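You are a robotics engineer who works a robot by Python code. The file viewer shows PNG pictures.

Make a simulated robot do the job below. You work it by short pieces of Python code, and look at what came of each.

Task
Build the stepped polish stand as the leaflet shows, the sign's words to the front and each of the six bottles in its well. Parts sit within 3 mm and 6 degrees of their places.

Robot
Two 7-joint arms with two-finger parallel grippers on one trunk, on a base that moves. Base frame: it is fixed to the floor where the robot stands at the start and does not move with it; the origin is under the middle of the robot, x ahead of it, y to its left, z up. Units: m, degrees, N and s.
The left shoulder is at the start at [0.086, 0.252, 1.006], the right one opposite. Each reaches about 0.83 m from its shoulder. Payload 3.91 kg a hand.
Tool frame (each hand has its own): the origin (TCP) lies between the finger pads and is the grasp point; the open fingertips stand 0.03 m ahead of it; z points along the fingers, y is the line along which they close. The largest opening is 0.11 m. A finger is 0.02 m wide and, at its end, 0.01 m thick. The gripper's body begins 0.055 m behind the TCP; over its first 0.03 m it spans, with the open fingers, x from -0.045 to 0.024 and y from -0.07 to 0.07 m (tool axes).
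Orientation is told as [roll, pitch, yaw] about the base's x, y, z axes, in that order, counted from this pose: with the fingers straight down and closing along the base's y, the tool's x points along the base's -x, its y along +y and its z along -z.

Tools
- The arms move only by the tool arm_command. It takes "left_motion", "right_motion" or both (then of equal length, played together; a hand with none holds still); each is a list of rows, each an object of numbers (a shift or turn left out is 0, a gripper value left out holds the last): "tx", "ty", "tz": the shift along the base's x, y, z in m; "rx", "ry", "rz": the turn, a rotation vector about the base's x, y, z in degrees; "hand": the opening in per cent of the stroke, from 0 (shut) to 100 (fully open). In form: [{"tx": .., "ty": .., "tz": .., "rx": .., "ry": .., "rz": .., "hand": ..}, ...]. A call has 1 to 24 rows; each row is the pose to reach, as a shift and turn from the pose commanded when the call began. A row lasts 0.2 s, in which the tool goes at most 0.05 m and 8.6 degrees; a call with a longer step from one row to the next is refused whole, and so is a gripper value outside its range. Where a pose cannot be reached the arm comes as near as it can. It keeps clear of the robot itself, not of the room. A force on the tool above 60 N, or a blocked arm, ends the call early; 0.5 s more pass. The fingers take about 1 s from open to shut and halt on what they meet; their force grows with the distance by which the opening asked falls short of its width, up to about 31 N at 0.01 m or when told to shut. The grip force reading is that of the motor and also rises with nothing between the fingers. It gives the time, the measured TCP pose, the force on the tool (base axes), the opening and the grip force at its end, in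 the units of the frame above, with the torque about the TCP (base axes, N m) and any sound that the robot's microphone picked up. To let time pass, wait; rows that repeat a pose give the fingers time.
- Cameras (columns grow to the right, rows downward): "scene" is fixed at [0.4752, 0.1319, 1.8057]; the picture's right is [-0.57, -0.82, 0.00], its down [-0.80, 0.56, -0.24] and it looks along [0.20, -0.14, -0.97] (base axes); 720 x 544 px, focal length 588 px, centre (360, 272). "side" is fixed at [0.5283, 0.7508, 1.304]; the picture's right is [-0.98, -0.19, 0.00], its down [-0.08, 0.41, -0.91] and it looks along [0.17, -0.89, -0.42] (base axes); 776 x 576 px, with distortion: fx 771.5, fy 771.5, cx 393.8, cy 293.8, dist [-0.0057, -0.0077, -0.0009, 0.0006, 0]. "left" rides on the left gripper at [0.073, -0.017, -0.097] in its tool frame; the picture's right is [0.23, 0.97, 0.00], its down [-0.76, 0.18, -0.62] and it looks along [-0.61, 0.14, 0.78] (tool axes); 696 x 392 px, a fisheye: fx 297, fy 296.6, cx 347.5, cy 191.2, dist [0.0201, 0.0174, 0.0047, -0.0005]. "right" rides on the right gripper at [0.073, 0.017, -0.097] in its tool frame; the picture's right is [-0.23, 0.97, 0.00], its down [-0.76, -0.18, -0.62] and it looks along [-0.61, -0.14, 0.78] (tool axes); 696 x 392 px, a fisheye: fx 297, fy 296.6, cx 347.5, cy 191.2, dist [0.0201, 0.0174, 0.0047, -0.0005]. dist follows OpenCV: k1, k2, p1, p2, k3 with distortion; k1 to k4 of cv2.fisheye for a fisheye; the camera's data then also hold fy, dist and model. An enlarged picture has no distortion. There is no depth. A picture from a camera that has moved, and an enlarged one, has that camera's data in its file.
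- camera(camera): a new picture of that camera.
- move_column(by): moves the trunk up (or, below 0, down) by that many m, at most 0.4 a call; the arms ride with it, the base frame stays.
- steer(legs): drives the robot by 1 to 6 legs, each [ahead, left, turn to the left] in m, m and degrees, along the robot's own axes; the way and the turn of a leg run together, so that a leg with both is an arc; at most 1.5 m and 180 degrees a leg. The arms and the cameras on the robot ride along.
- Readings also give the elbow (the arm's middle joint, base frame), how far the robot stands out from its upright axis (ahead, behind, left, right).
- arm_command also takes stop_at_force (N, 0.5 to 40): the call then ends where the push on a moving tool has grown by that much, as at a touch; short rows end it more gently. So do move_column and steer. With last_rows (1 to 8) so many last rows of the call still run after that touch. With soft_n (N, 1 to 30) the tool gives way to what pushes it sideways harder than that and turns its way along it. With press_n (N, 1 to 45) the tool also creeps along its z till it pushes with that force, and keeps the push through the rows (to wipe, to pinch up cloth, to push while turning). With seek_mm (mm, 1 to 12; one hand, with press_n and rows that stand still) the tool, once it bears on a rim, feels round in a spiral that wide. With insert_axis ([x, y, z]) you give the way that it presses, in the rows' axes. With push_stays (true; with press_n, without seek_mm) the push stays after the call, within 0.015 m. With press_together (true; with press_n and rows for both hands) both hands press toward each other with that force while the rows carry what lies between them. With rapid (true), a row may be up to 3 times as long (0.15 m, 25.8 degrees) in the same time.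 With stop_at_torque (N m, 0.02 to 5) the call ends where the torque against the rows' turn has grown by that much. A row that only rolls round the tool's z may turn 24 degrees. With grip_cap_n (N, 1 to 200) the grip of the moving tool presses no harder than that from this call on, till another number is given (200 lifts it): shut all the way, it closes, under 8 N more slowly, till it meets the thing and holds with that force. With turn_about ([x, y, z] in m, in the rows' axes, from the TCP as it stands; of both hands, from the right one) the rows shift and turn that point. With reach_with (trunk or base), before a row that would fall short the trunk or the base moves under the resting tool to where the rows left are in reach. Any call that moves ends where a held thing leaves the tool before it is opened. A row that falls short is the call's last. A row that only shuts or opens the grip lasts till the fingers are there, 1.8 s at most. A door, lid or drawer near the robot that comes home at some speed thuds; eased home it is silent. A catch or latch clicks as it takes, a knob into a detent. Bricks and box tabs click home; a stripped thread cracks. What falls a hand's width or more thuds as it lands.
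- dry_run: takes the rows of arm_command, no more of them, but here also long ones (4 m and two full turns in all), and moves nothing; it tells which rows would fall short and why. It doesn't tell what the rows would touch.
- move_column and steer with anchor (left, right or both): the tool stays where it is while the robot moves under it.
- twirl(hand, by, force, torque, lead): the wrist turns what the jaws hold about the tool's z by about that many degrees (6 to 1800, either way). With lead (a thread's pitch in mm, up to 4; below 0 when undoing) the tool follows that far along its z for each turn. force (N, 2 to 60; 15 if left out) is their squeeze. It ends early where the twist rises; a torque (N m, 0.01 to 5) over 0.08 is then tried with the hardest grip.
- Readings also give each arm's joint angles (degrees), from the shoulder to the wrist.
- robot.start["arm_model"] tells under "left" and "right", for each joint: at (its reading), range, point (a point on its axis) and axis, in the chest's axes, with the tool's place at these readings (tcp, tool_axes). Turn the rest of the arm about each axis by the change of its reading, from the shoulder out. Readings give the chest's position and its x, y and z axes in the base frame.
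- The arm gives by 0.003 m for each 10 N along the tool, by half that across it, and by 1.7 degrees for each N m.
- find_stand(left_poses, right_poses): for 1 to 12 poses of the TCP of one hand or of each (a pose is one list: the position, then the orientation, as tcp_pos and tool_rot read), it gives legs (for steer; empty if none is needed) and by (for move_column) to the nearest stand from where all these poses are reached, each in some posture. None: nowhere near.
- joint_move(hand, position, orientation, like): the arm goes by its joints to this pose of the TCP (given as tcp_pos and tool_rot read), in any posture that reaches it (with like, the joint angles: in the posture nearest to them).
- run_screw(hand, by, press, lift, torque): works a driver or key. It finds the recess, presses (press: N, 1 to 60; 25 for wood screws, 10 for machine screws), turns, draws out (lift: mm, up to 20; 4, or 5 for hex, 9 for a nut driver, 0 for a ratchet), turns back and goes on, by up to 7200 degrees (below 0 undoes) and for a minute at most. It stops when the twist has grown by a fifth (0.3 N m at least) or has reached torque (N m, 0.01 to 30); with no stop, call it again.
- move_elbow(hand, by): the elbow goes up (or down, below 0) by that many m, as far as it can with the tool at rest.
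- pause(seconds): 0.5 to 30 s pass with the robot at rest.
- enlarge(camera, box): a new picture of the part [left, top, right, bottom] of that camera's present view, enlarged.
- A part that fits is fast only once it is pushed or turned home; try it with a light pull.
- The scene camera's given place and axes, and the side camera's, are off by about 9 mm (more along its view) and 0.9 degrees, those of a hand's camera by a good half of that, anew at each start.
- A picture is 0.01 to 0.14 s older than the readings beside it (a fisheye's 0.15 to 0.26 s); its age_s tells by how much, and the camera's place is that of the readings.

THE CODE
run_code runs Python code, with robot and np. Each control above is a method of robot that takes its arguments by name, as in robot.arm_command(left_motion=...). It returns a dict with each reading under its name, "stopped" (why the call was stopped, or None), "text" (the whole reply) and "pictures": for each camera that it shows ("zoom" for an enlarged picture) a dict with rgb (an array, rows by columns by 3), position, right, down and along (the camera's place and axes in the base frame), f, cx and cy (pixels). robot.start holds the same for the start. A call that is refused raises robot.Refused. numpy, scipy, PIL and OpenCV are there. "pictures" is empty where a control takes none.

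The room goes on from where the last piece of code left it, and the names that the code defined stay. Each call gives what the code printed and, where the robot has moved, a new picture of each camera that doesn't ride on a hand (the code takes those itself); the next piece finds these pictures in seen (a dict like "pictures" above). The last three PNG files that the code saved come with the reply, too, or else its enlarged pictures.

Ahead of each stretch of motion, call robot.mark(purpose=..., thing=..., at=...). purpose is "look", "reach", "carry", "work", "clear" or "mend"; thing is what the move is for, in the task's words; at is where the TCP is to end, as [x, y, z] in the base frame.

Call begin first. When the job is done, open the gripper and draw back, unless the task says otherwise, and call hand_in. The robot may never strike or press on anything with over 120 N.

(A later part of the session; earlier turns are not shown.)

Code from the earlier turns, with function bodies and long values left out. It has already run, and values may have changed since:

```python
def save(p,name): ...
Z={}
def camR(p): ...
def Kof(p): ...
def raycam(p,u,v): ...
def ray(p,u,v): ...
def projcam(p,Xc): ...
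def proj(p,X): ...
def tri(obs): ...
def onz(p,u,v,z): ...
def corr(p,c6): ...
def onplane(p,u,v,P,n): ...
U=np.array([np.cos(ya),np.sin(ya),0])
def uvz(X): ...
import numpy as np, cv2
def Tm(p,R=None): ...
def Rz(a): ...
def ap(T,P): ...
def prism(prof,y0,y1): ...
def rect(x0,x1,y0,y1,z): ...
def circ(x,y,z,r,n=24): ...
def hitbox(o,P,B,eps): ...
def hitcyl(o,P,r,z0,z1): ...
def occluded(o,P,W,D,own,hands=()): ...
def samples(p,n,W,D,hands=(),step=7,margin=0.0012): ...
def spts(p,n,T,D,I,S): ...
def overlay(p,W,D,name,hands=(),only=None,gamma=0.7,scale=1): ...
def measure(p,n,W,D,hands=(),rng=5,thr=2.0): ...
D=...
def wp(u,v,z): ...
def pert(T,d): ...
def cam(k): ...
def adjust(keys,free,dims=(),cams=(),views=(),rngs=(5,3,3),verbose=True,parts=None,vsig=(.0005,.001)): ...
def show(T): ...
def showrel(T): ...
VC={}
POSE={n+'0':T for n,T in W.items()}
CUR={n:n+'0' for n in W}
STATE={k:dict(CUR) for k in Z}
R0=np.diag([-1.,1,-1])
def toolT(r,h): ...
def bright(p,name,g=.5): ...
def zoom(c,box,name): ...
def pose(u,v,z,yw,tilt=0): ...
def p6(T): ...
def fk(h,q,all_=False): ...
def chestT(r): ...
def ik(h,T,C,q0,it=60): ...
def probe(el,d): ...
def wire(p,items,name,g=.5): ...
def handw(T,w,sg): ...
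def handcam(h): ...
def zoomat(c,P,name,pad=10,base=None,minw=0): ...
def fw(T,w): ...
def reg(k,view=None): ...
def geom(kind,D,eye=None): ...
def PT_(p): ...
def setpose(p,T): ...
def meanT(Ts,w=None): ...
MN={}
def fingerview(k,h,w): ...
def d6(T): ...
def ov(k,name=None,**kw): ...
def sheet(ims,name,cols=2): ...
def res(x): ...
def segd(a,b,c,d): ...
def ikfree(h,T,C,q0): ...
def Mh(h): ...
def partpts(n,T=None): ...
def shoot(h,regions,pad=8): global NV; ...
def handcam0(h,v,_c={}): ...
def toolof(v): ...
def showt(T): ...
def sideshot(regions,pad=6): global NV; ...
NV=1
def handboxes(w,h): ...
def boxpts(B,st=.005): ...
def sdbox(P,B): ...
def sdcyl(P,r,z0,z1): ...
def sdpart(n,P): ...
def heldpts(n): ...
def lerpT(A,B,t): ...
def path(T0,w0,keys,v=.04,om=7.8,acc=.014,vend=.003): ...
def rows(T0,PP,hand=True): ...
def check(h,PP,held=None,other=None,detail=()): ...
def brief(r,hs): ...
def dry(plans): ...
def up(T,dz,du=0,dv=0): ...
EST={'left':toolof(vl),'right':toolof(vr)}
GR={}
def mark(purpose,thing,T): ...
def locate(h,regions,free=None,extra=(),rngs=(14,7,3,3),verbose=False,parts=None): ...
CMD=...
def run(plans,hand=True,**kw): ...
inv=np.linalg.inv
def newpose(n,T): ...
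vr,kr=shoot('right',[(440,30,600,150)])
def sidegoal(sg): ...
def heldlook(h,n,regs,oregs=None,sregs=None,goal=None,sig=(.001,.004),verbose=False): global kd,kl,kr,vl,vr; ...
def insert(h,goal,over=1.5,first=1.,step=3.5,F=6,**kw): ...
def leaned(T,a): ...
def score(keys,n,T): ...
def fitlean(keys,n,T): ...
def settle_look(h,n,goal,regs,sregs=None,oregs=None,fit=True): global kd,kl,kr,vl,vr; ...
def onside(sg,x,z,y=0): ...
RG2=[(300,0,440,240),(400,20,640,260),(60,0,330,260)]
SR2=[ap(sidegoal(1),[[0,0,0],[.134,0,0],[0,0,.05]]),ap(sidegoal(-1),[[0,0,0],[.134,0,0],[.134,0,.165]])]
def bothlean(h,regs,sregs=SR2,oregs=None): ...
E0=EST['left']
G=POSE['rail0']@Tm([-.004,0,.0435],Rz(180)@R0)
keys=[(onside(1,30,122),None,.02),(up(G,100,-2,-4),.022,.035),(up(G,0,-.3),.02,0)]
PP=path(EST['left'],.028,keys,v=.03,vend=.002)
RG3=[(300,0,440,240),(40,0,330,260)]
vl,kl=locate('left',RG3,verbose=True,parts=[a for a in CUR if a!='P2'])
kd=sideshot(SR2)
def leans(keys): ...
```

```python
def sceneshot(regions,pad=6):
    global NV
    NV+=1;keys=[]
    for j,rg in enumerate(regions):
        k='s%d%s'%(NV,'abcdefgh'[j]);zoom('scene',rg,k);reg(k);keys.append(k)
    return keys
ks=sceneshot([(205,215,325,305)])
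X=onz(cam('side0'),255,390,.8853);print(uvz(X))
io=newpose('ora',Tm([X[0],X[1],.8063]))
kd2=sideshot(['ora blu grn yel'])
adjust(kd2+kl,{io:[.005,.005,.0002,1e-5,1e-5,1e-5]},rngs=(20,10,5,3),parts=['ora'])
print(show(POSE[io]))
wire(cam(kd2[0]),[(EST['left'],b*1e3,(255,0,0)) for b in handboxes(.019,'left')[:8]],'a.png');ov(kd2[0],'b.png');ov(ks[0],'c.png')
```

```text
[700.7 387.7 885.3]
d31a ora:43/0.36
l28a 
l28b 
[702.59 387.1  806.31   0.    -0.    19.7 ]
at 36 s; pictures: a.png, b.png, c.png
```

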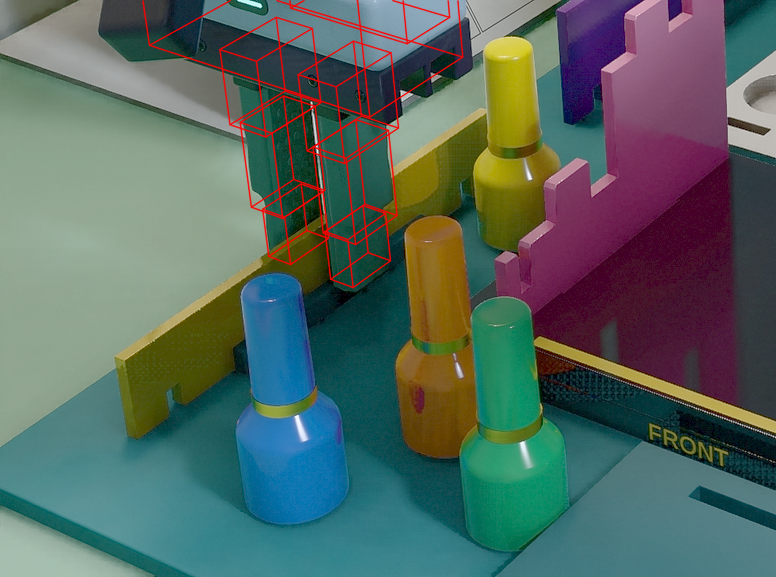

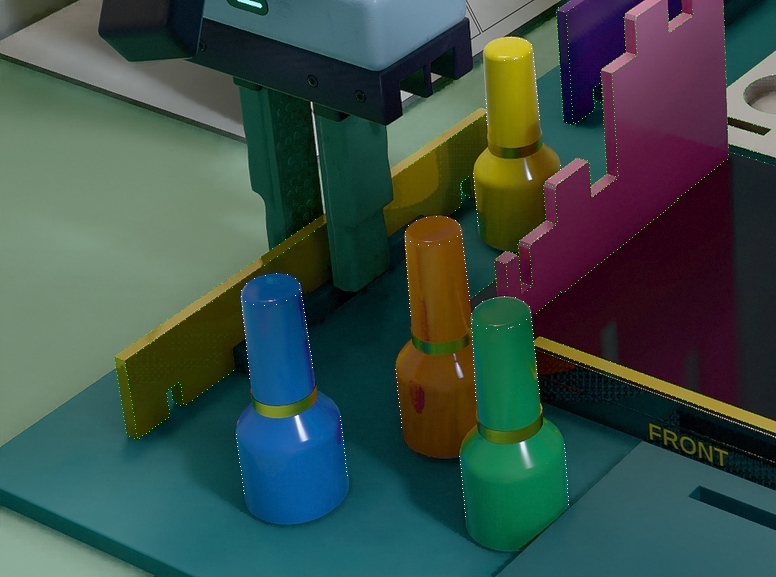

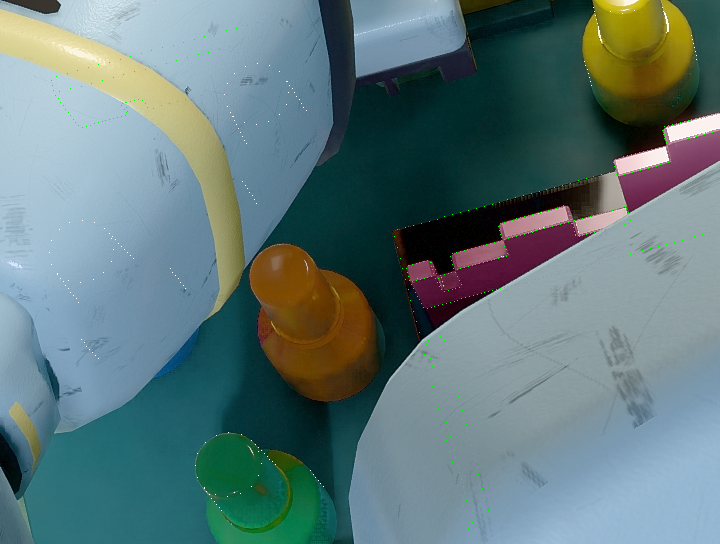

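```python
for k in kl+ks: STATE[k]['ora']=io
adjust(kd2+kl+ks,{io:[.005,.005,.0002,1e-5,1e-5,1e-5]},rngs=(8,4,3),parts=['ora']);print(show(POSE[io]))
run({'left':[(EST['left'],0.)]})
E0=EST['left'];Tp=inv(POSE['rail0'])@E0;Tp[1,3]=.0003;Tp[:3,:3]=Rz(180)@R0;GR['left']=inv(Tp)
def crossgoal(x,z,dz):
    a=ap(POSE[CUR['P1']],[x/1e3,0,z/1e3]);b=ap(POSE[CUR['P2']],[x/1e3,0,z/1e3]);d=b-a
    return Tm((a+b)/2+[0,0,dz/1e3],Rz(np.degrees(np.arctan2(d[1],d[0]))))
def railgoal(): return crossgoal((D['a0']+D['a1'])/2,D['za'],-D['railN'])@Tm([0,0,0],Rz(180))
Tg=railgoal()@inv(GR['left']);print(showt(Tg))
PP=path(E0,0,[(up(E0,104),None,.02),(up(lerpT(E0,Tg,.5),96,0,8),None,.05),(up(Tg,84),None,.012),(up(Tg,31),None,0)],vend=.002);PP+=PP[-1:]
check('left',PP,'rail',detail=['held-ora','held-blu','held-grn','held-P2','held-yel']);dry({'left':PP})
```

```text
d31a ora:44/0.39
l28a 
l28b ora:58/0.51
s30a ora:32/0.39
[702.45 387.21 806.4    0.    -0.    19.7 ]
  left [790.01 343.62 848.5    0.2   -0.1  -90.2 ] F [-0.2  0.   0.4] Tq [0.0, 0.0, -0.03] w 0.004 g 31.0 q [ 98.  14. -99.  61.  85. -74. -56.] elb [ 526.9  483.8 1124.3]
  t 36.3 stopped: None chest [0.2932, 0.0052, 1.2035] ['left_mean force: [-0.46, 0.28, 0.17]', 'right_mean force: [0.15, -0.24, -0.19]', "left joints allow a turn about the tool's z of: [110.0, -230.0]"]
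  cmd [789.75 343.64 849.28   0.38   0.01 -90.04]
[628.99 346.02 872.97   0.     0.    -0.05]
left 20 rows; held-h2 -4.7@1.0 ik -0.0@20.0 held-mat 2.1@0.5 held-P1 4.6@19.0 held-P2 4.8@20.0 hand-h2 6.8@0.5 held-yel 15.0@0.5 hand-mat 16.6@0.5 held-blu 26.1@6.0 held-ora 26.9@8.0 hand-yel 27.1@0.5 held-grn 27.2@9.0 held-base 32.7@20.0 | q [102.  37. -99. 111.  79. -80.  61.]
held-P2 [85, 85, 85, 85, 85, 85, 84, 84, 81, 78, 74, 70, 66, 63, 59, 55, 52, 50, 47, 45, 43, 42, 41, 41, 41, 41, 42, 43, 44, 44, 38, 32, 23, 17, 13, 7, 6, 5, 5, 5]
held-yel [15, 15, 15, 15, 16, 21, 21, 27, 28, 30, 29, 29, 28, 28, 28, 28, 28, 28, 28, 29, 29, 30, 31, 33, 36, 40, 45, 50, 56, 62, 65, 69, 67, 67, 66, 64, 63, 63, 63, 63]
held-ora [72, 72, 72, 72, 72, 75, 76, 76, 68, 60, 51, 43, 36, 30, 27, 27, 27, 27, 28, 29, 32, 35, 38, 41, 43, 45, 46, 46, 45, 43, 37, 31, 29, 29, 29, 28, 28, 27, 27, 27]
held-blu [50, 50, 50, 50, 50, 54, 54, 54, 44, 36, 28, 26, 26, 27, 30, 36, 44, 52, 61, 68, 75, 81, 86, 90, 93, 95, 96, 95, 94, 91, 86, 81, 80, 79, 77, 75, 75, 75, 75, 75]
held-grn [119, 119, 119, 119, 120, 121, 123, 122, 112, 101, 89, 77, 66, 54, 44, 35, 29, 27, 27, 27, 28, 32, 36, 41, 46, 51, 55, 58, 60, 61, 58, 56, 54, 54, 54, 51, 51, 51, 51, 51]
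dry: every row is in reach
at 36 s; pictures: scene, side
```

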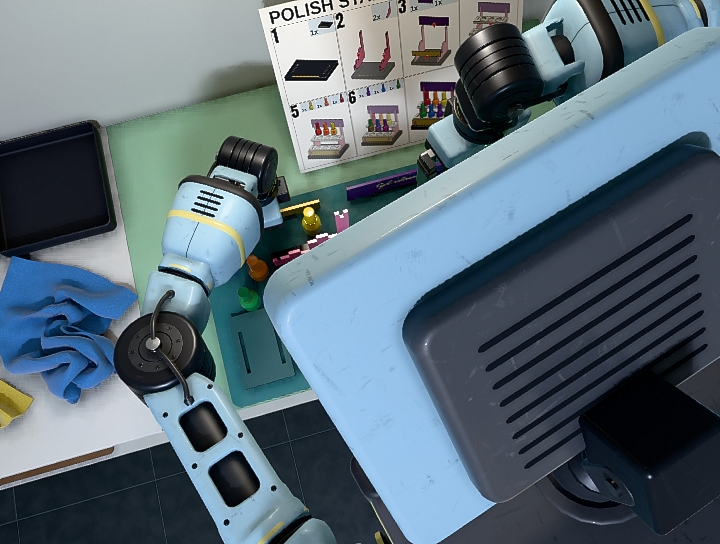

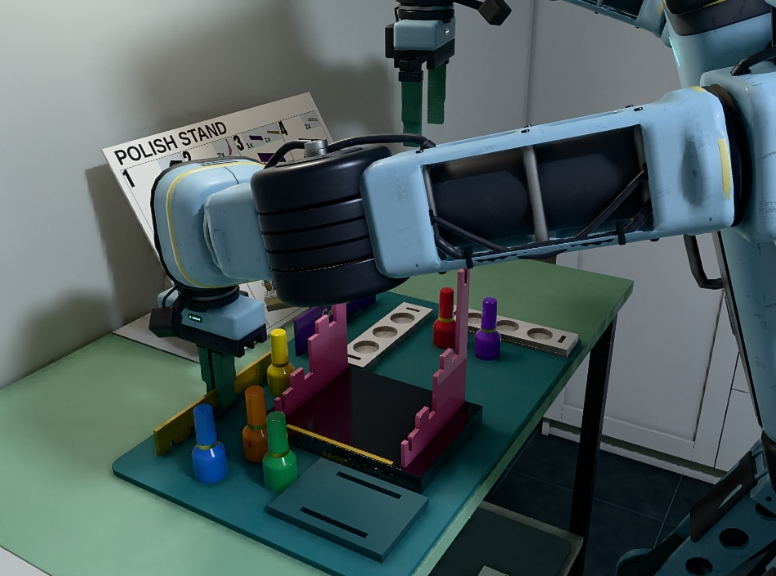

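```python
mark('carry','gold rail',Tg)
run({'left':PP})
RG4=[(290,0,450,130),(280,110,440,250),(90,0,330,240)]
SR4=[ap(railgoal(),[[.095,0,0],[.05,0,.06]]),ap(railgoal(),[[-.095,0,0],[-.05,0,.06]])]
heldlook('left','rail',RG4,[(470,0,610,110)],SR4,railgoal(),verbose=True)
sheet([ov(k) for k in kl[:2]],'a.png');sheet([ov(k) for k in kd],'b.png');ov(kr[0],'c.png')
```

```text
left [627.9  345.16 902.4    0.2   -0.2    0.2 ] F [-0.3 -0.1 -0.7] Tq [-0.03, 0.0, -0.01] w 0.004 g 31.0 q [ 103.   37. -100.  111.   79.  -79.   61.] elb [ 457.3  593.5 1159.9]
  t 40.5 stopped: None chest [0.2942, 0.0068, 1.2044] ["left joints allow a turn about the tool's z of: [230.0, -110.0]"]
  cmd [626.51 345.53 902.55   0.23   0.07   0.23]
l32 seen [628.28 346.88 903.1    0.27  -0.15   0.4 ] aimed [628.99 346.02 903.97  -0.     0.    -0.05] sd [0.14 0.2  0.09 0.05 0.03 0.02]
l32a rail:67/0.57
l32b base:11/1.06 P2:7/1.24 rail:20/0.67 grn:33/0.28
l32c base:100/0.51 P1:39/0.57 P2:81/0.42 sign:4/0.18 sh1:147/0.15 yel:5/0.86
r33a base:262/0.54 P1:53/0.27 P2:193/0.25 rail:59/0.62 ora:27/0.38 blu:36/0.89
d34a rail:89/0.78
d34b rail:68/0.38
tool [628.24 346.78 903.1    0.3   -0.19   0.41] slip [-0.12 -0.25 -0.77  0.21 -0.25 -0.23] sd [0.06 0.07 0.06 0.08 0.05 0.03]
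part in goal [ 0.49 -1.21 29.34 -0.09 -0.07  0.23]
at 40 s; pictures: scene, side, a.png, b.png, c.png
```

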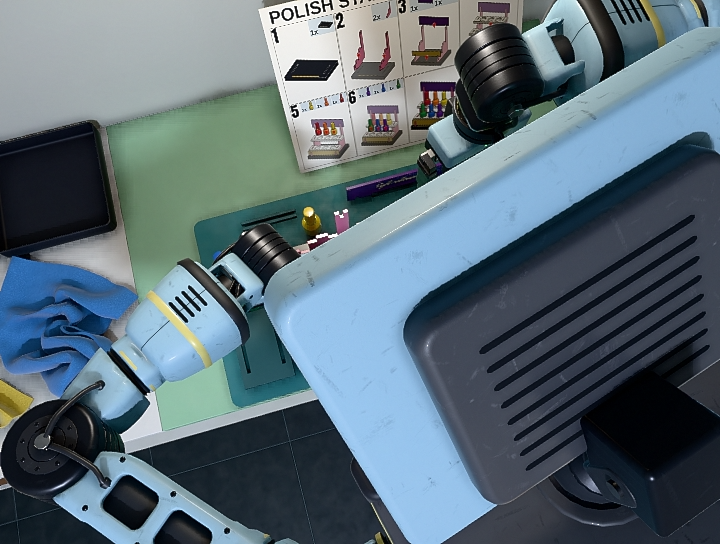

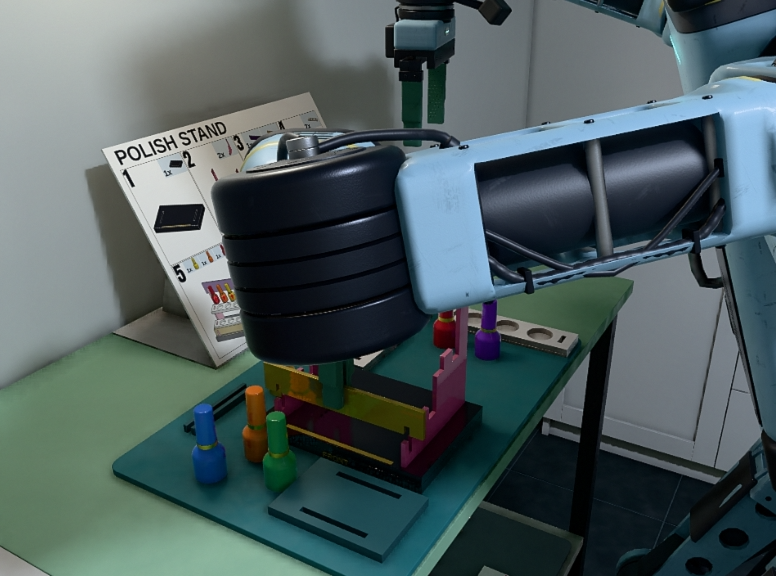

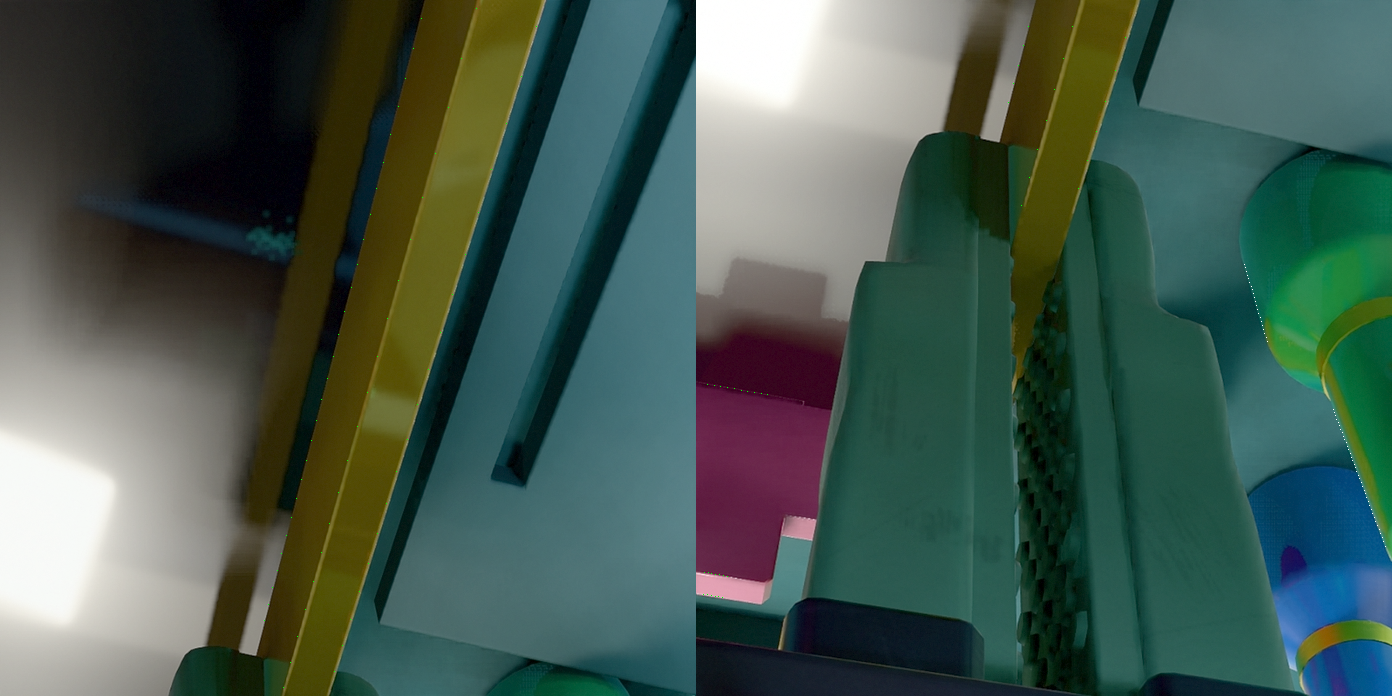

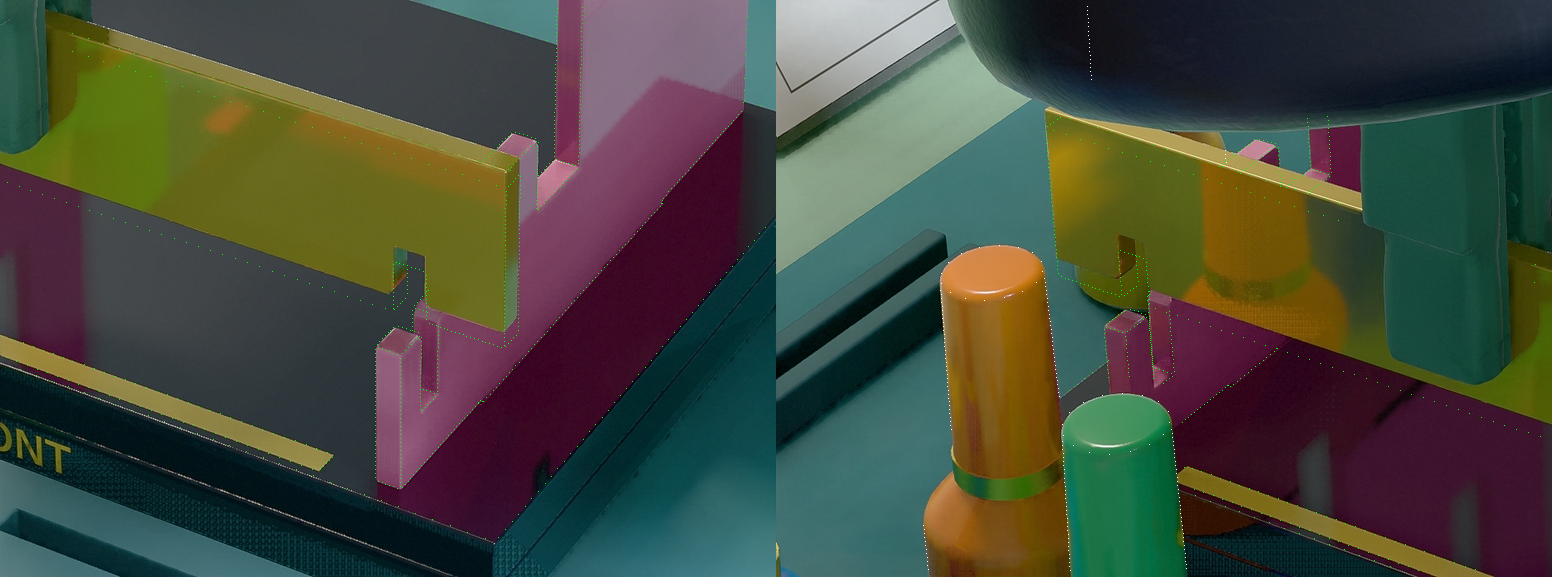

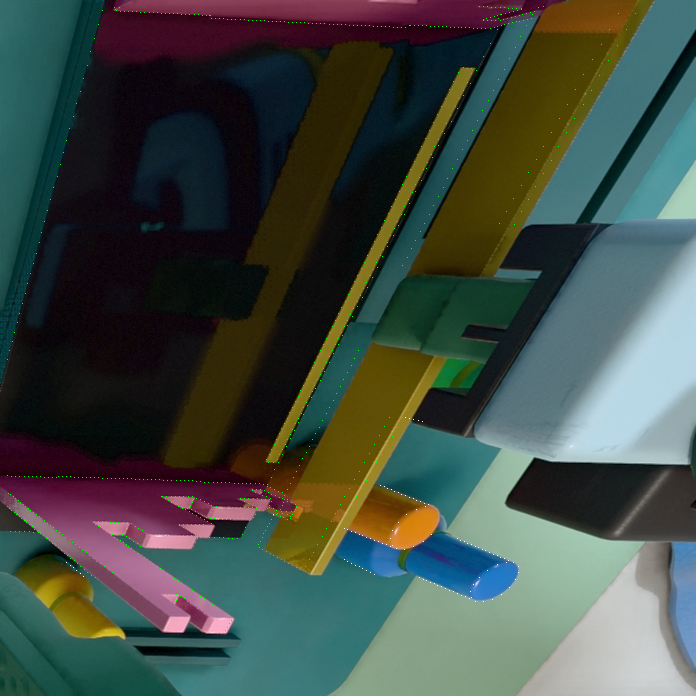

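```python
def coarse(keys,n,axes=((2,6,1.),(0,3,1.),(1,2,1.),(2,1.5,.5))):
    i=STATE[keys[0]][n]
    for ax,rg,st in axes:
        A=np.arange(-rg,rg+.01,st);u=1e-3 if ax<3 else np.pi/180
        sc=[score(keys,n,pert(POSE[i],np.eye(6)[ax]*a*u)) for a in A];a=A[np.argmax(sc)];POSE[i]=pert(POSE[i],np.eye(6)[ax]*a*u)
def refit(h,n,goal,sig=(.002,.008),verbose=True,**kw):
    ks_=kl+kr+kd;i=CUR[n];coarse(ks_,n,**kw)
    sd=adjust(ks_,{i:[sig[0]]*3+[sig[1]]*3},views=[vl]+([vr] if kr else []),rngs=(6,4,3,3),vsig=(.002,.003),verbose=verbose)
    EST[h]=toolof(vl);G0=GR[h];GR[h]=inv(EST[h])@POSE[i]
    print('tool',showt(EST[h]),'slip',showrel(inv(G0)@GR[h]),'sd',np.round(sd['p',i],2));print('part in goal',showrel(inv(goal)@POSE[i]))
POSE[CUR['rail']]=up(POSE[CUR['rail']],3.5)
refit('left','rail',railgoal(),axes=((2,2,.5),(1,1,.5)))
sheet([ov(k) for k in(kl[0],kl[2])],'a.png');sheet([ov(k) for k in kd],'b.png');ov(kr[0],'c.png')
```

```text
l32a rail:66/0.22
l32b base:10/0.40 P2:5/2.54 rail:20/0.29 grn:32/0.37
l32c base:100/0.51 P1:36/0.62 P2:79/0.43 sh1:147/0.18 yel:5/0.62
r33a base:263/0.45 P1:54/0.15 P2:193/0.27 rail:141/0.45 ora:28/0.48 blu:37/0.89
d34a rail:170/0.47
d34b rail:131/0.29
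tool [628.5  347.23 903.43   0.24  -0.06   0.29] slip [ 0.13  0.28  3.24 -0.11  0.33  0.14] sd [0.05 0.05 0.04 0.06 0.03 0.03]
part in goal [ 0.44 -1.34 32.93 -0.14  0.13  0.25]
at 40 s; pictures: a.png, b.png, c.png
```

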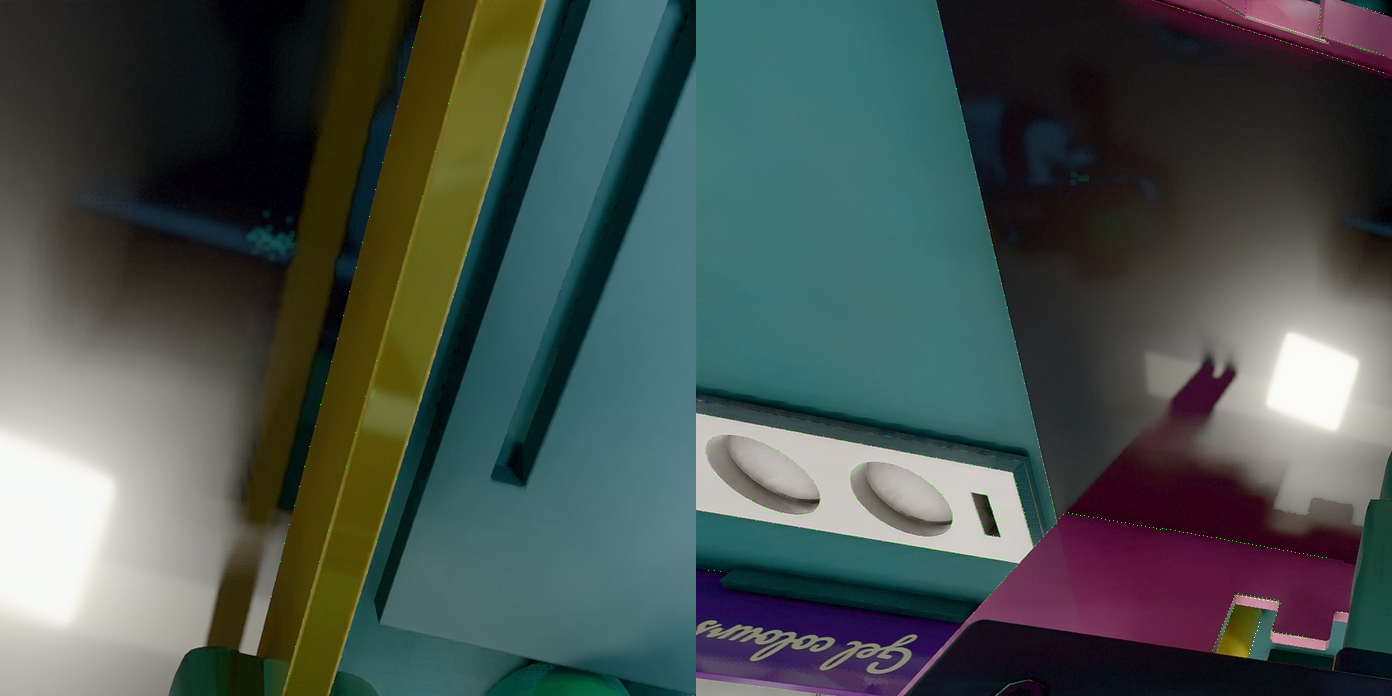

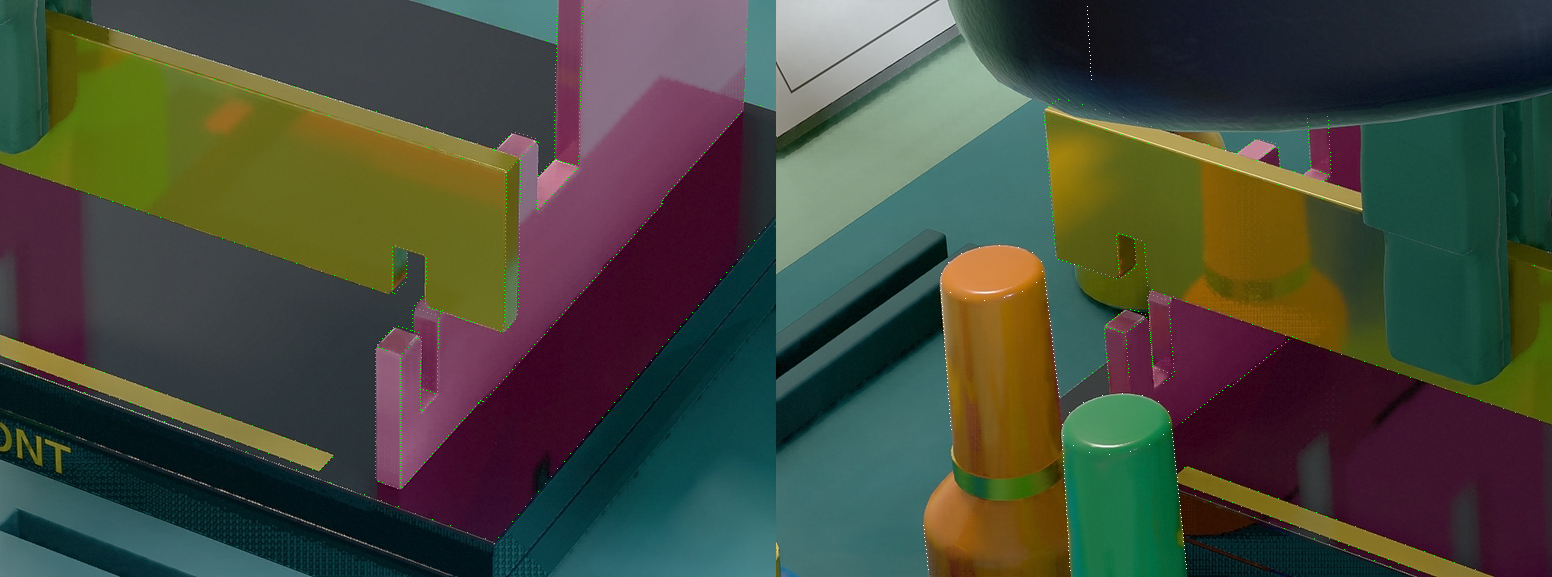

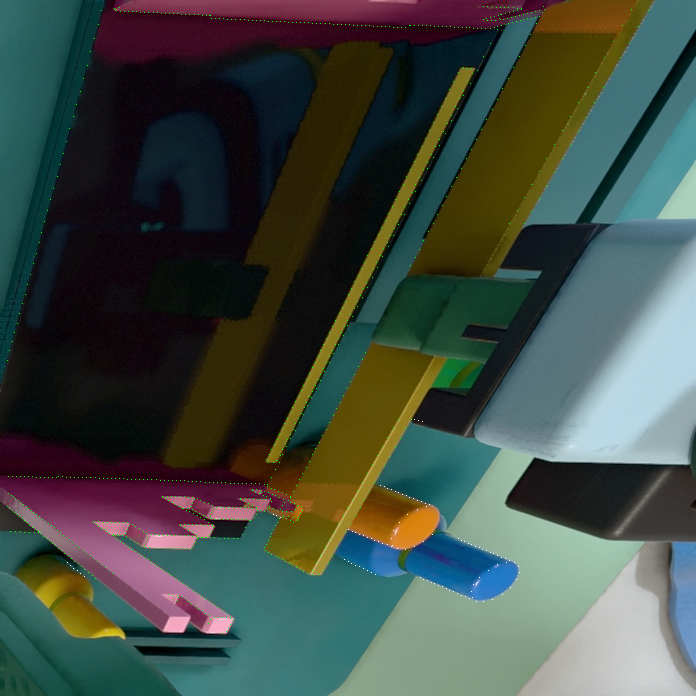

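```python
RGOAL=railgoal()
r=insert('left',RGOAL,over=.6,first=2.5,step=4.5,F=5)
EST['left']=meanT([up(EST['left'],0 if r['stopped'] else .3),toolT(r,'left')])
heldlook('left','rail',RG4,[(470,0,610,110)],SR4,RGOAL);refit('left','rail',RGOAL,verbose=False)
sheet([ov(k) for k in kd],'b.png')
```

```text
left [628.58 344.45 887.     0.2   -0.2   -0.3 ] F [0.3 0.4 0.5] Tq [0.02, 0.02, 0.0] w 0.004 g 31.2 q [ 101.   36. -101.  110.   78.  -78.   61.] elb [ 457.8  588.6 1150.5]
  t 42.3 stopped: stopped in row 7 (left hand): the force on the tool changed by as much as was asked; the commanded pose now lies on the row's line, as far along as the tool got chest [0.2943, 0.0068, 1.2043] ["left joints allow a turn about the tool's z of: [230.0, -110.0]", "stopped in row 7 (left hand): the force on the tool changed by as much as was asked; the commanded pose now lies on the row's line, as far along as the tool got"]
  cmd [627.04 344.28 869.02   0.08   0.2   -0.02]
  seat z 870.5
l35 seen [628.25 344.32 886.7    0.36  -0.11  -0.15] aimed [628.58 344.45 887.     0.2   -0.2   -0.3 ] sd [0.13 0.13 0.08 0.04 0.04 0.02]
tool [628.26 344.38 886.66   0.33  -0.08  -0.16] slip [-0.72  0.01  0.2  -0.11  0.14 -0.12] sd [0.05 0.04 0.04 0.08 0.03 0.03]
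part in goal [-0.05  1.43 16.36 -0.33  0.29 -0.31]
tool [628.26 344.36 886.68   0.34  -0.09  -0.16] slip [-0.01 -0.01 -0.03 -0.01 -0.   -0.  ] sd [0.05 0.04 0.04 0.08 0.03 0.03]
part in goal [-0.07  1.43 16.36 -0.36  0.29 -0.32]
at 42 s; pictures: scene, side, b.png
```

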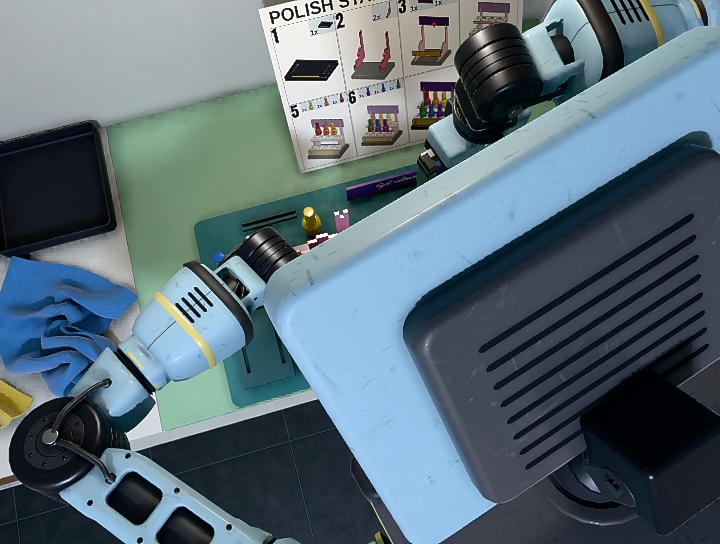

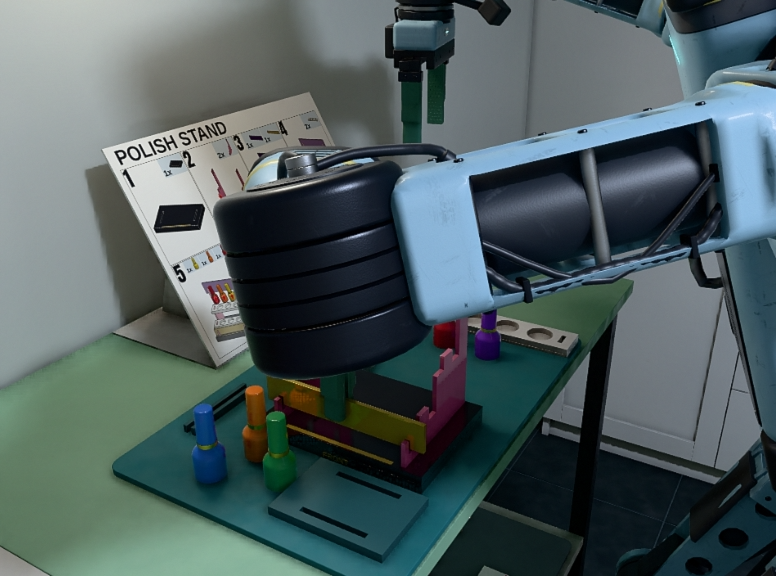

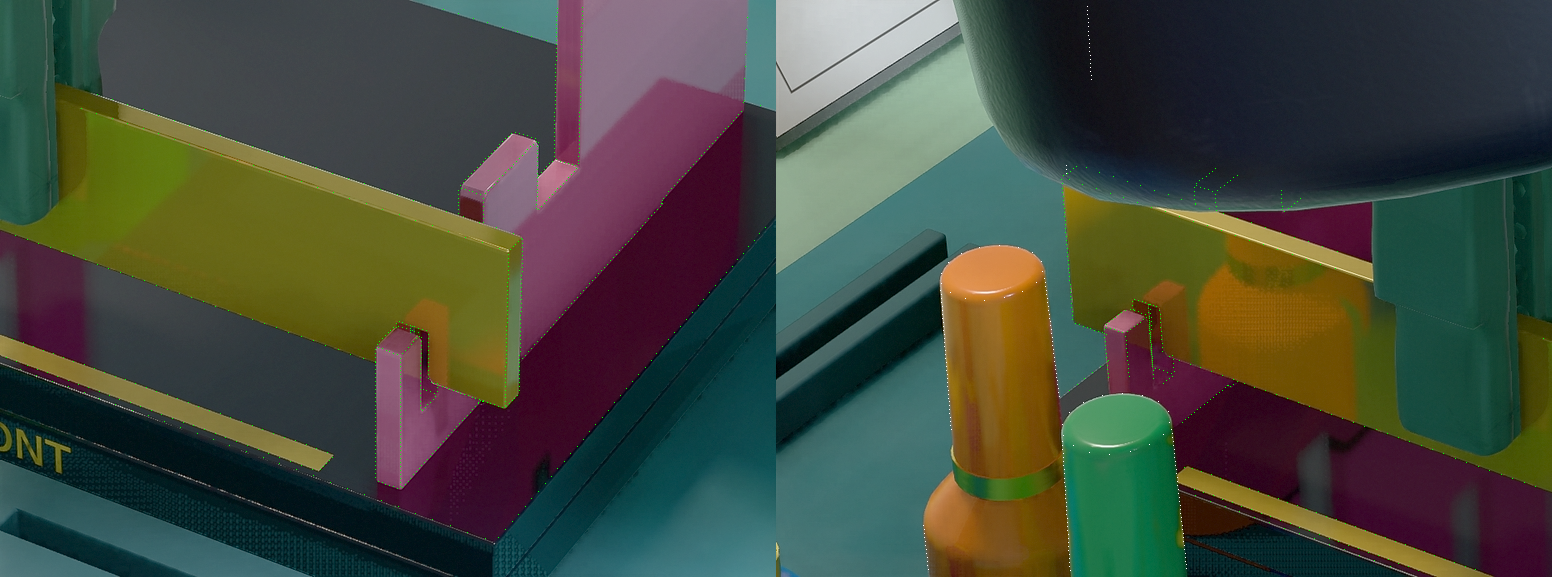

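```python
CMD['left']=up(EST['left'],0,-1.2,-.1)
r=insert('left',up(RGOAL,0,0,-.2),over=.3,first=-.3,step=4,F=5)
EST['left']=meanT([EST['left'],toolT(r,'left')])
heldlook('left','rail',RG4,[(470,0,610,110)],SR4,RGOAL);refit('left','rail',RGOAL,verbose=False)
sheet([ov(k) for k in kd],'b.png')
```

```text
left [627.66 345.82 871.1   -0.2    0.3    0.2 ] F [ 0.7 -0.1  1.5] Tq [-0.07, -0.11, -0.02] w 0.004 g 30.8 q [  99.   36. -101.  108.   76.  -76.   60.] elb [ 458.2  592.1 1140.8]
  t 43.8 stopped: None chest [0.2941, 0.0069, 1.2044] ["left joints allow a turn about the tool's z of: [230.0, -110.0]"]
  cmd [627.21 345.77 870.01  -0.01   0.21   0.16]
  seat z 870.3
l38 seen [628.18 346.03 873.42  -0.06   0.43   0.28] aimed [628.03 345.85 870.56  -0.11   0.25   0.18] sd [0.13 0.14 0.09 0.05 0.04 0.03]
tool [628.2  346.12 873.37  -0.11   0.47   0.27] slip [-0.03 -0.04 -0.43  0.09  0.39 -0.03] sd [0.05 0.05 0.06 0.09 0.06 0.03]
part in goal [ 0.37 -0.01  2.64  0.19  0.12  0.08]
tool [628.21 346.16 873.28  -0.14   0.49   0.27] slip [ 0.05 -0.04 -0.69  0.2   0.27 -0.04] sd [0.05 0.05 0.05 0.08 0.04 0.03]
part in goal [ 0.42 -0.07  1.86  0.43  0.38  0.05]
at 44 s; pictures: scene, side, b.png
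```

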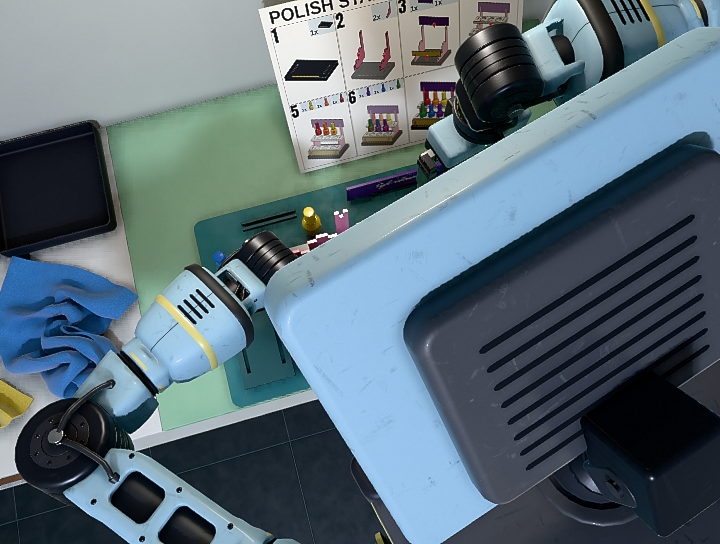

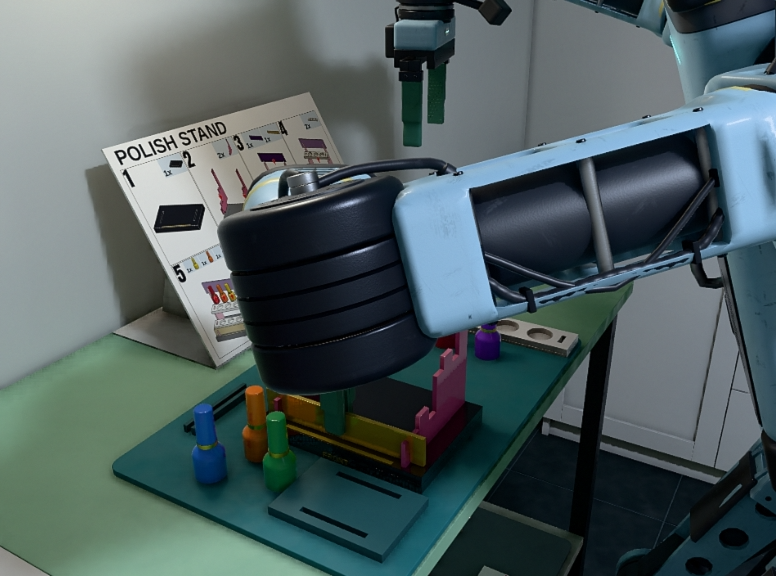

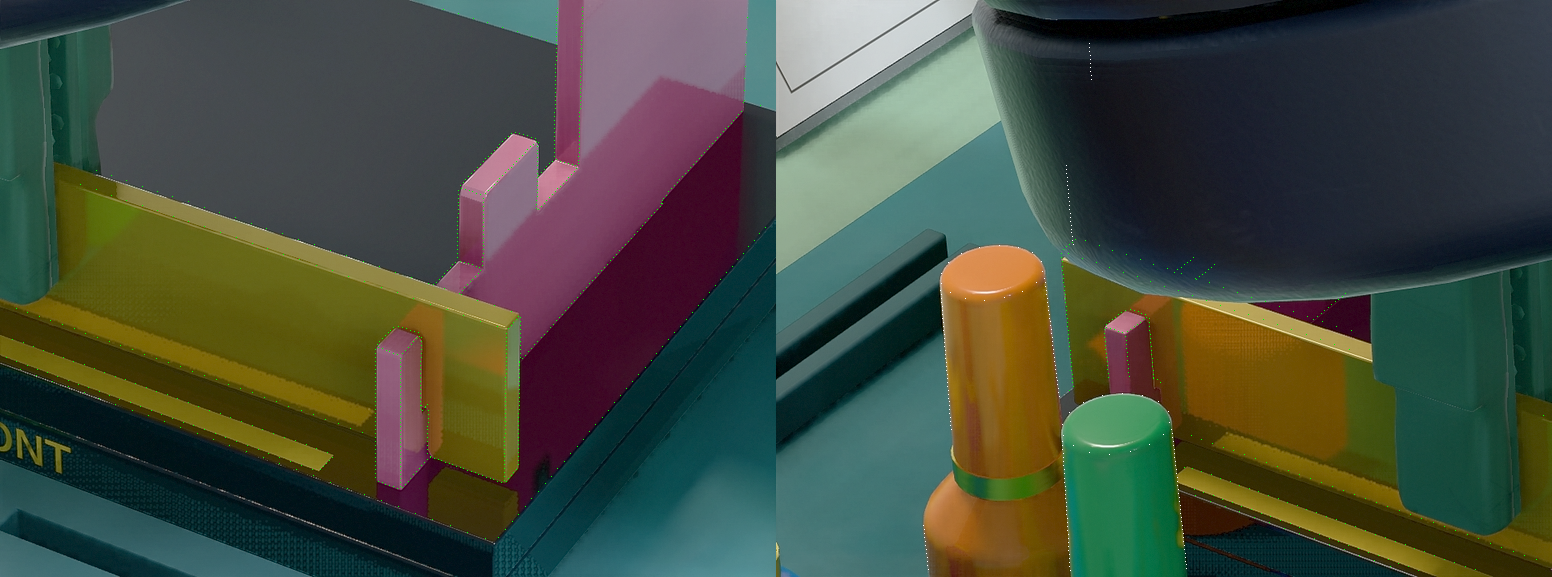

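```python
EST['left']=up(EST['left'],-2.6);E0=EST['left']
mark('clear','gold rail',up(E0,100))
run({'left':[(E0,.0034),(E0,.0068),(E0,.022)]})
vl,kl=locate('left',RG4,parts=[a for a in CUR if a!='rail'])
i=newpose('rail',RGOAL);kd=sideshot(SR4+SR2[1:])
def othershot(o,regs,skip=()):
    vr,kr=shoot(o,regs);VC[vr]=d6(inv(PT_(Z[vr]))@EST[o]@MN[o])
    adjust(kr,{},views=[vr],rngs=(10,5,3),vsig=(.002,.003),parts=[a for a in CUR if a not in skip],verbose=False);return vr,kr
vr,kr=othershot('right',[(450,0,610,130),(290,0,460,150)],('rail','P1','P2'))
for k in kl: STATE[k]['rail']=i
adjust(kl+kd+kr,{i:[.001]*3+[.02,.005,.005]},rngs=(6,3,3),verbose=False);print('rail',showrel(inv(RGOAL)@POSE[i]))
leans(kd+kr+kl)
print('right seen',showt(toolof(vr)),showt(EST['right']))
sheet([ov(k) for k in kr],'a.png');ov(kd[0],'b.png')
```

```text
left [626.87 345.65 869.    -0.1    0.2    0.2 ] F [ 0.4 -0.2  0.5] Tq [-0.02, 0.03, -0.04] w 0.0213 g 0.0 q [  99.   36. -101.  109.   76.  -76.   61.] elb [ 455.8  591.7 1139. ]
  t 44.8 stopped: None chest [0.2942, 0.0068, 1.2043] ['left_mean force: [0.07, 0.17, 0.7]', 'right_mean force: [-0.12, 0.12, 0.1]', "left joints allow a turn about the tool's z of: [230.0, -110.0]"]
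  cmd [627.21 345.77 870.01  -0.01   0.21   0.16]
l41 seen [628.33 346.06 869.64  -0.05   0.25   0.31] aimed [628.21 346.16 870.68  -0.14   0.49   0.27] sd [0.14 0.11 0.1  0.05 0.04 0.03]
rail [0.06 0.13 0.62 0.04 0.03 0.22]
P1 [ 0.31 -0.29  0.22 -0.01  0.01  0.09] P2 [-0.49 -0.21  0.1  -0.04 -0.1   0.09]
right seen [ 681.64   66.25 1110.6    -0.01   -0.01   14.58] [ 680.67   65.83 1110.86    0.03    0.02   14.61]
at 45 s; pictures: scene, side, a.png, b.png
```

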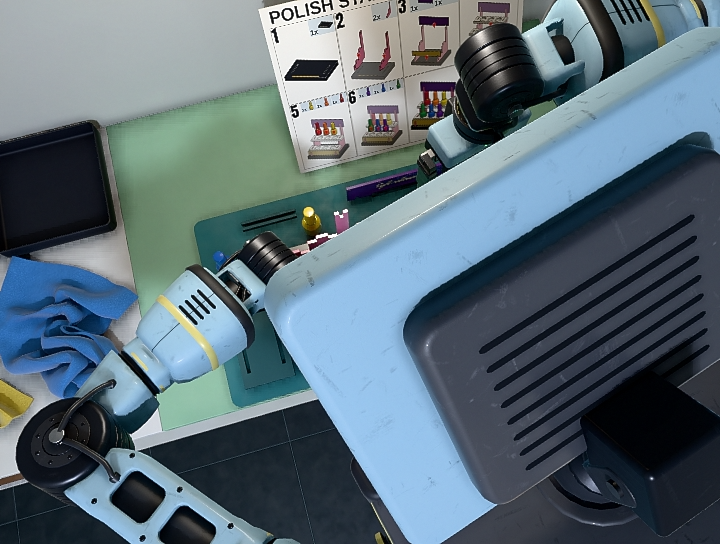

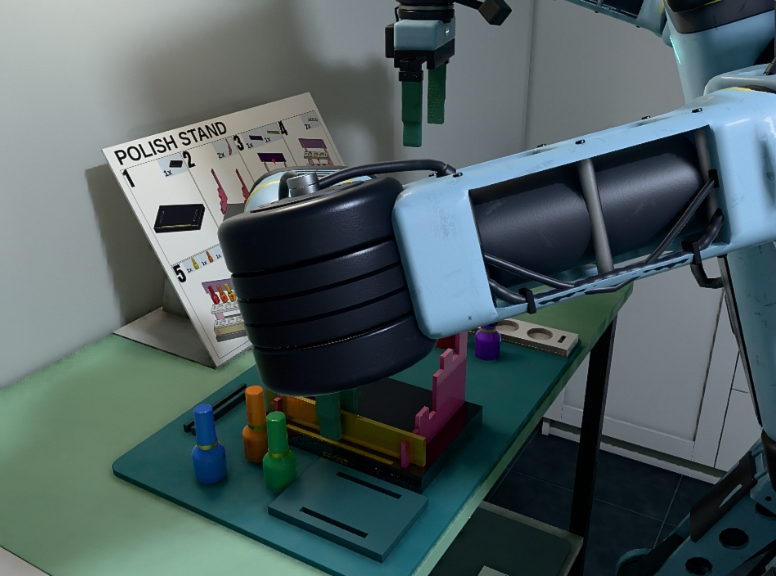

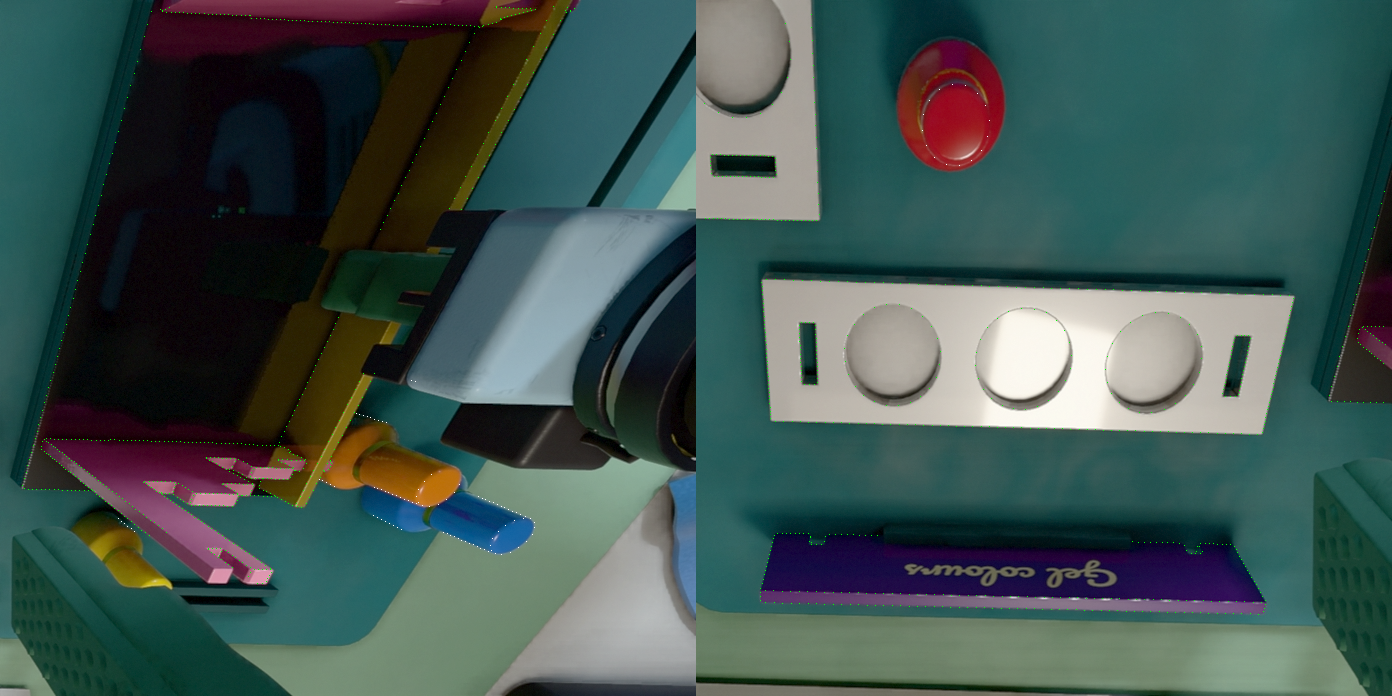

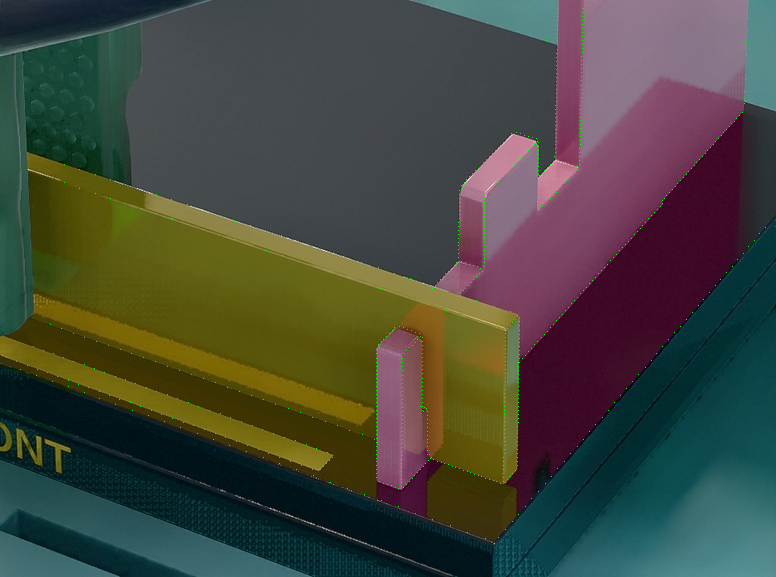

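```python
EST['right']=toolof(vr);CMD['right']=EST['right'].copy()
E0=EST['left'];PARK=pose(640,515,1130,-10)
PL=path(E0,.022,[(up(E0,110,0,2),None,.05),(PARK,.022,0)],v=.03)
G=POSE['sign0']@Tm([0,0,.056],Rz(180)@R0);print(showt(G))
PR=path(EST['right'],.11,[(up(lerpT(G,EST['right'],.12),55,12,4),.024,.05),(G,.02,0)],vend=.002);PR+=PR[-1:]
check('left',PL,other=PR);check('right',PR,other=PL,detail=['hand-sign']);dry({'left':PL,'right':PR})
p=setpose(Z[vl],PARK@Mh('left'));print(proj(p,[wp(548,231,980),wp(702,231,980),wp(548,266,912),wp(702,266,912),wp(548,317,870),wp(702,317,870)]))
```

```text
[791.25 107.37 862.4    0.11   0.   -90.15]
left 14 rows; ik -0.0@14.0 hand-rail 8.4@1.5 hand-base 15.6@0.5 hand-rack 26.3@0.5 hand-grn 32.3@1.0 | q [131.  54. -97. 100. 104. -97.  22.]
right 19 rows; ik -0.0@19.0 hand-sign 7.1@15.5 hand-h1 15.6@19.0 hand-mat 25.4@19.0 hand-sh1 34.1@18.0 | q [ 100.   26. -101.   84.  -97.   74.  -15.]
hand-sign [236, 235, 232, 229, 223, 218, 212, 203, 194, 185, 177, 169, 161, 153, 146, 138, 131, 124, 117, 111, 104, 97, 90, 83, 74, 65, 54, 42, 27, 14, 7, 7, 7, 7, 8, 8, 8, 8]
dry: every row is in reach
[[ 60.374    4.9809]
 [102.2057 139.7124]
 [127.589  -10.0867]
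 [153.6618 112.4694]
 [184.1448 -19.6625]
 [200.6146  97.9082]]
at 45 s; pictures: scene, side
```

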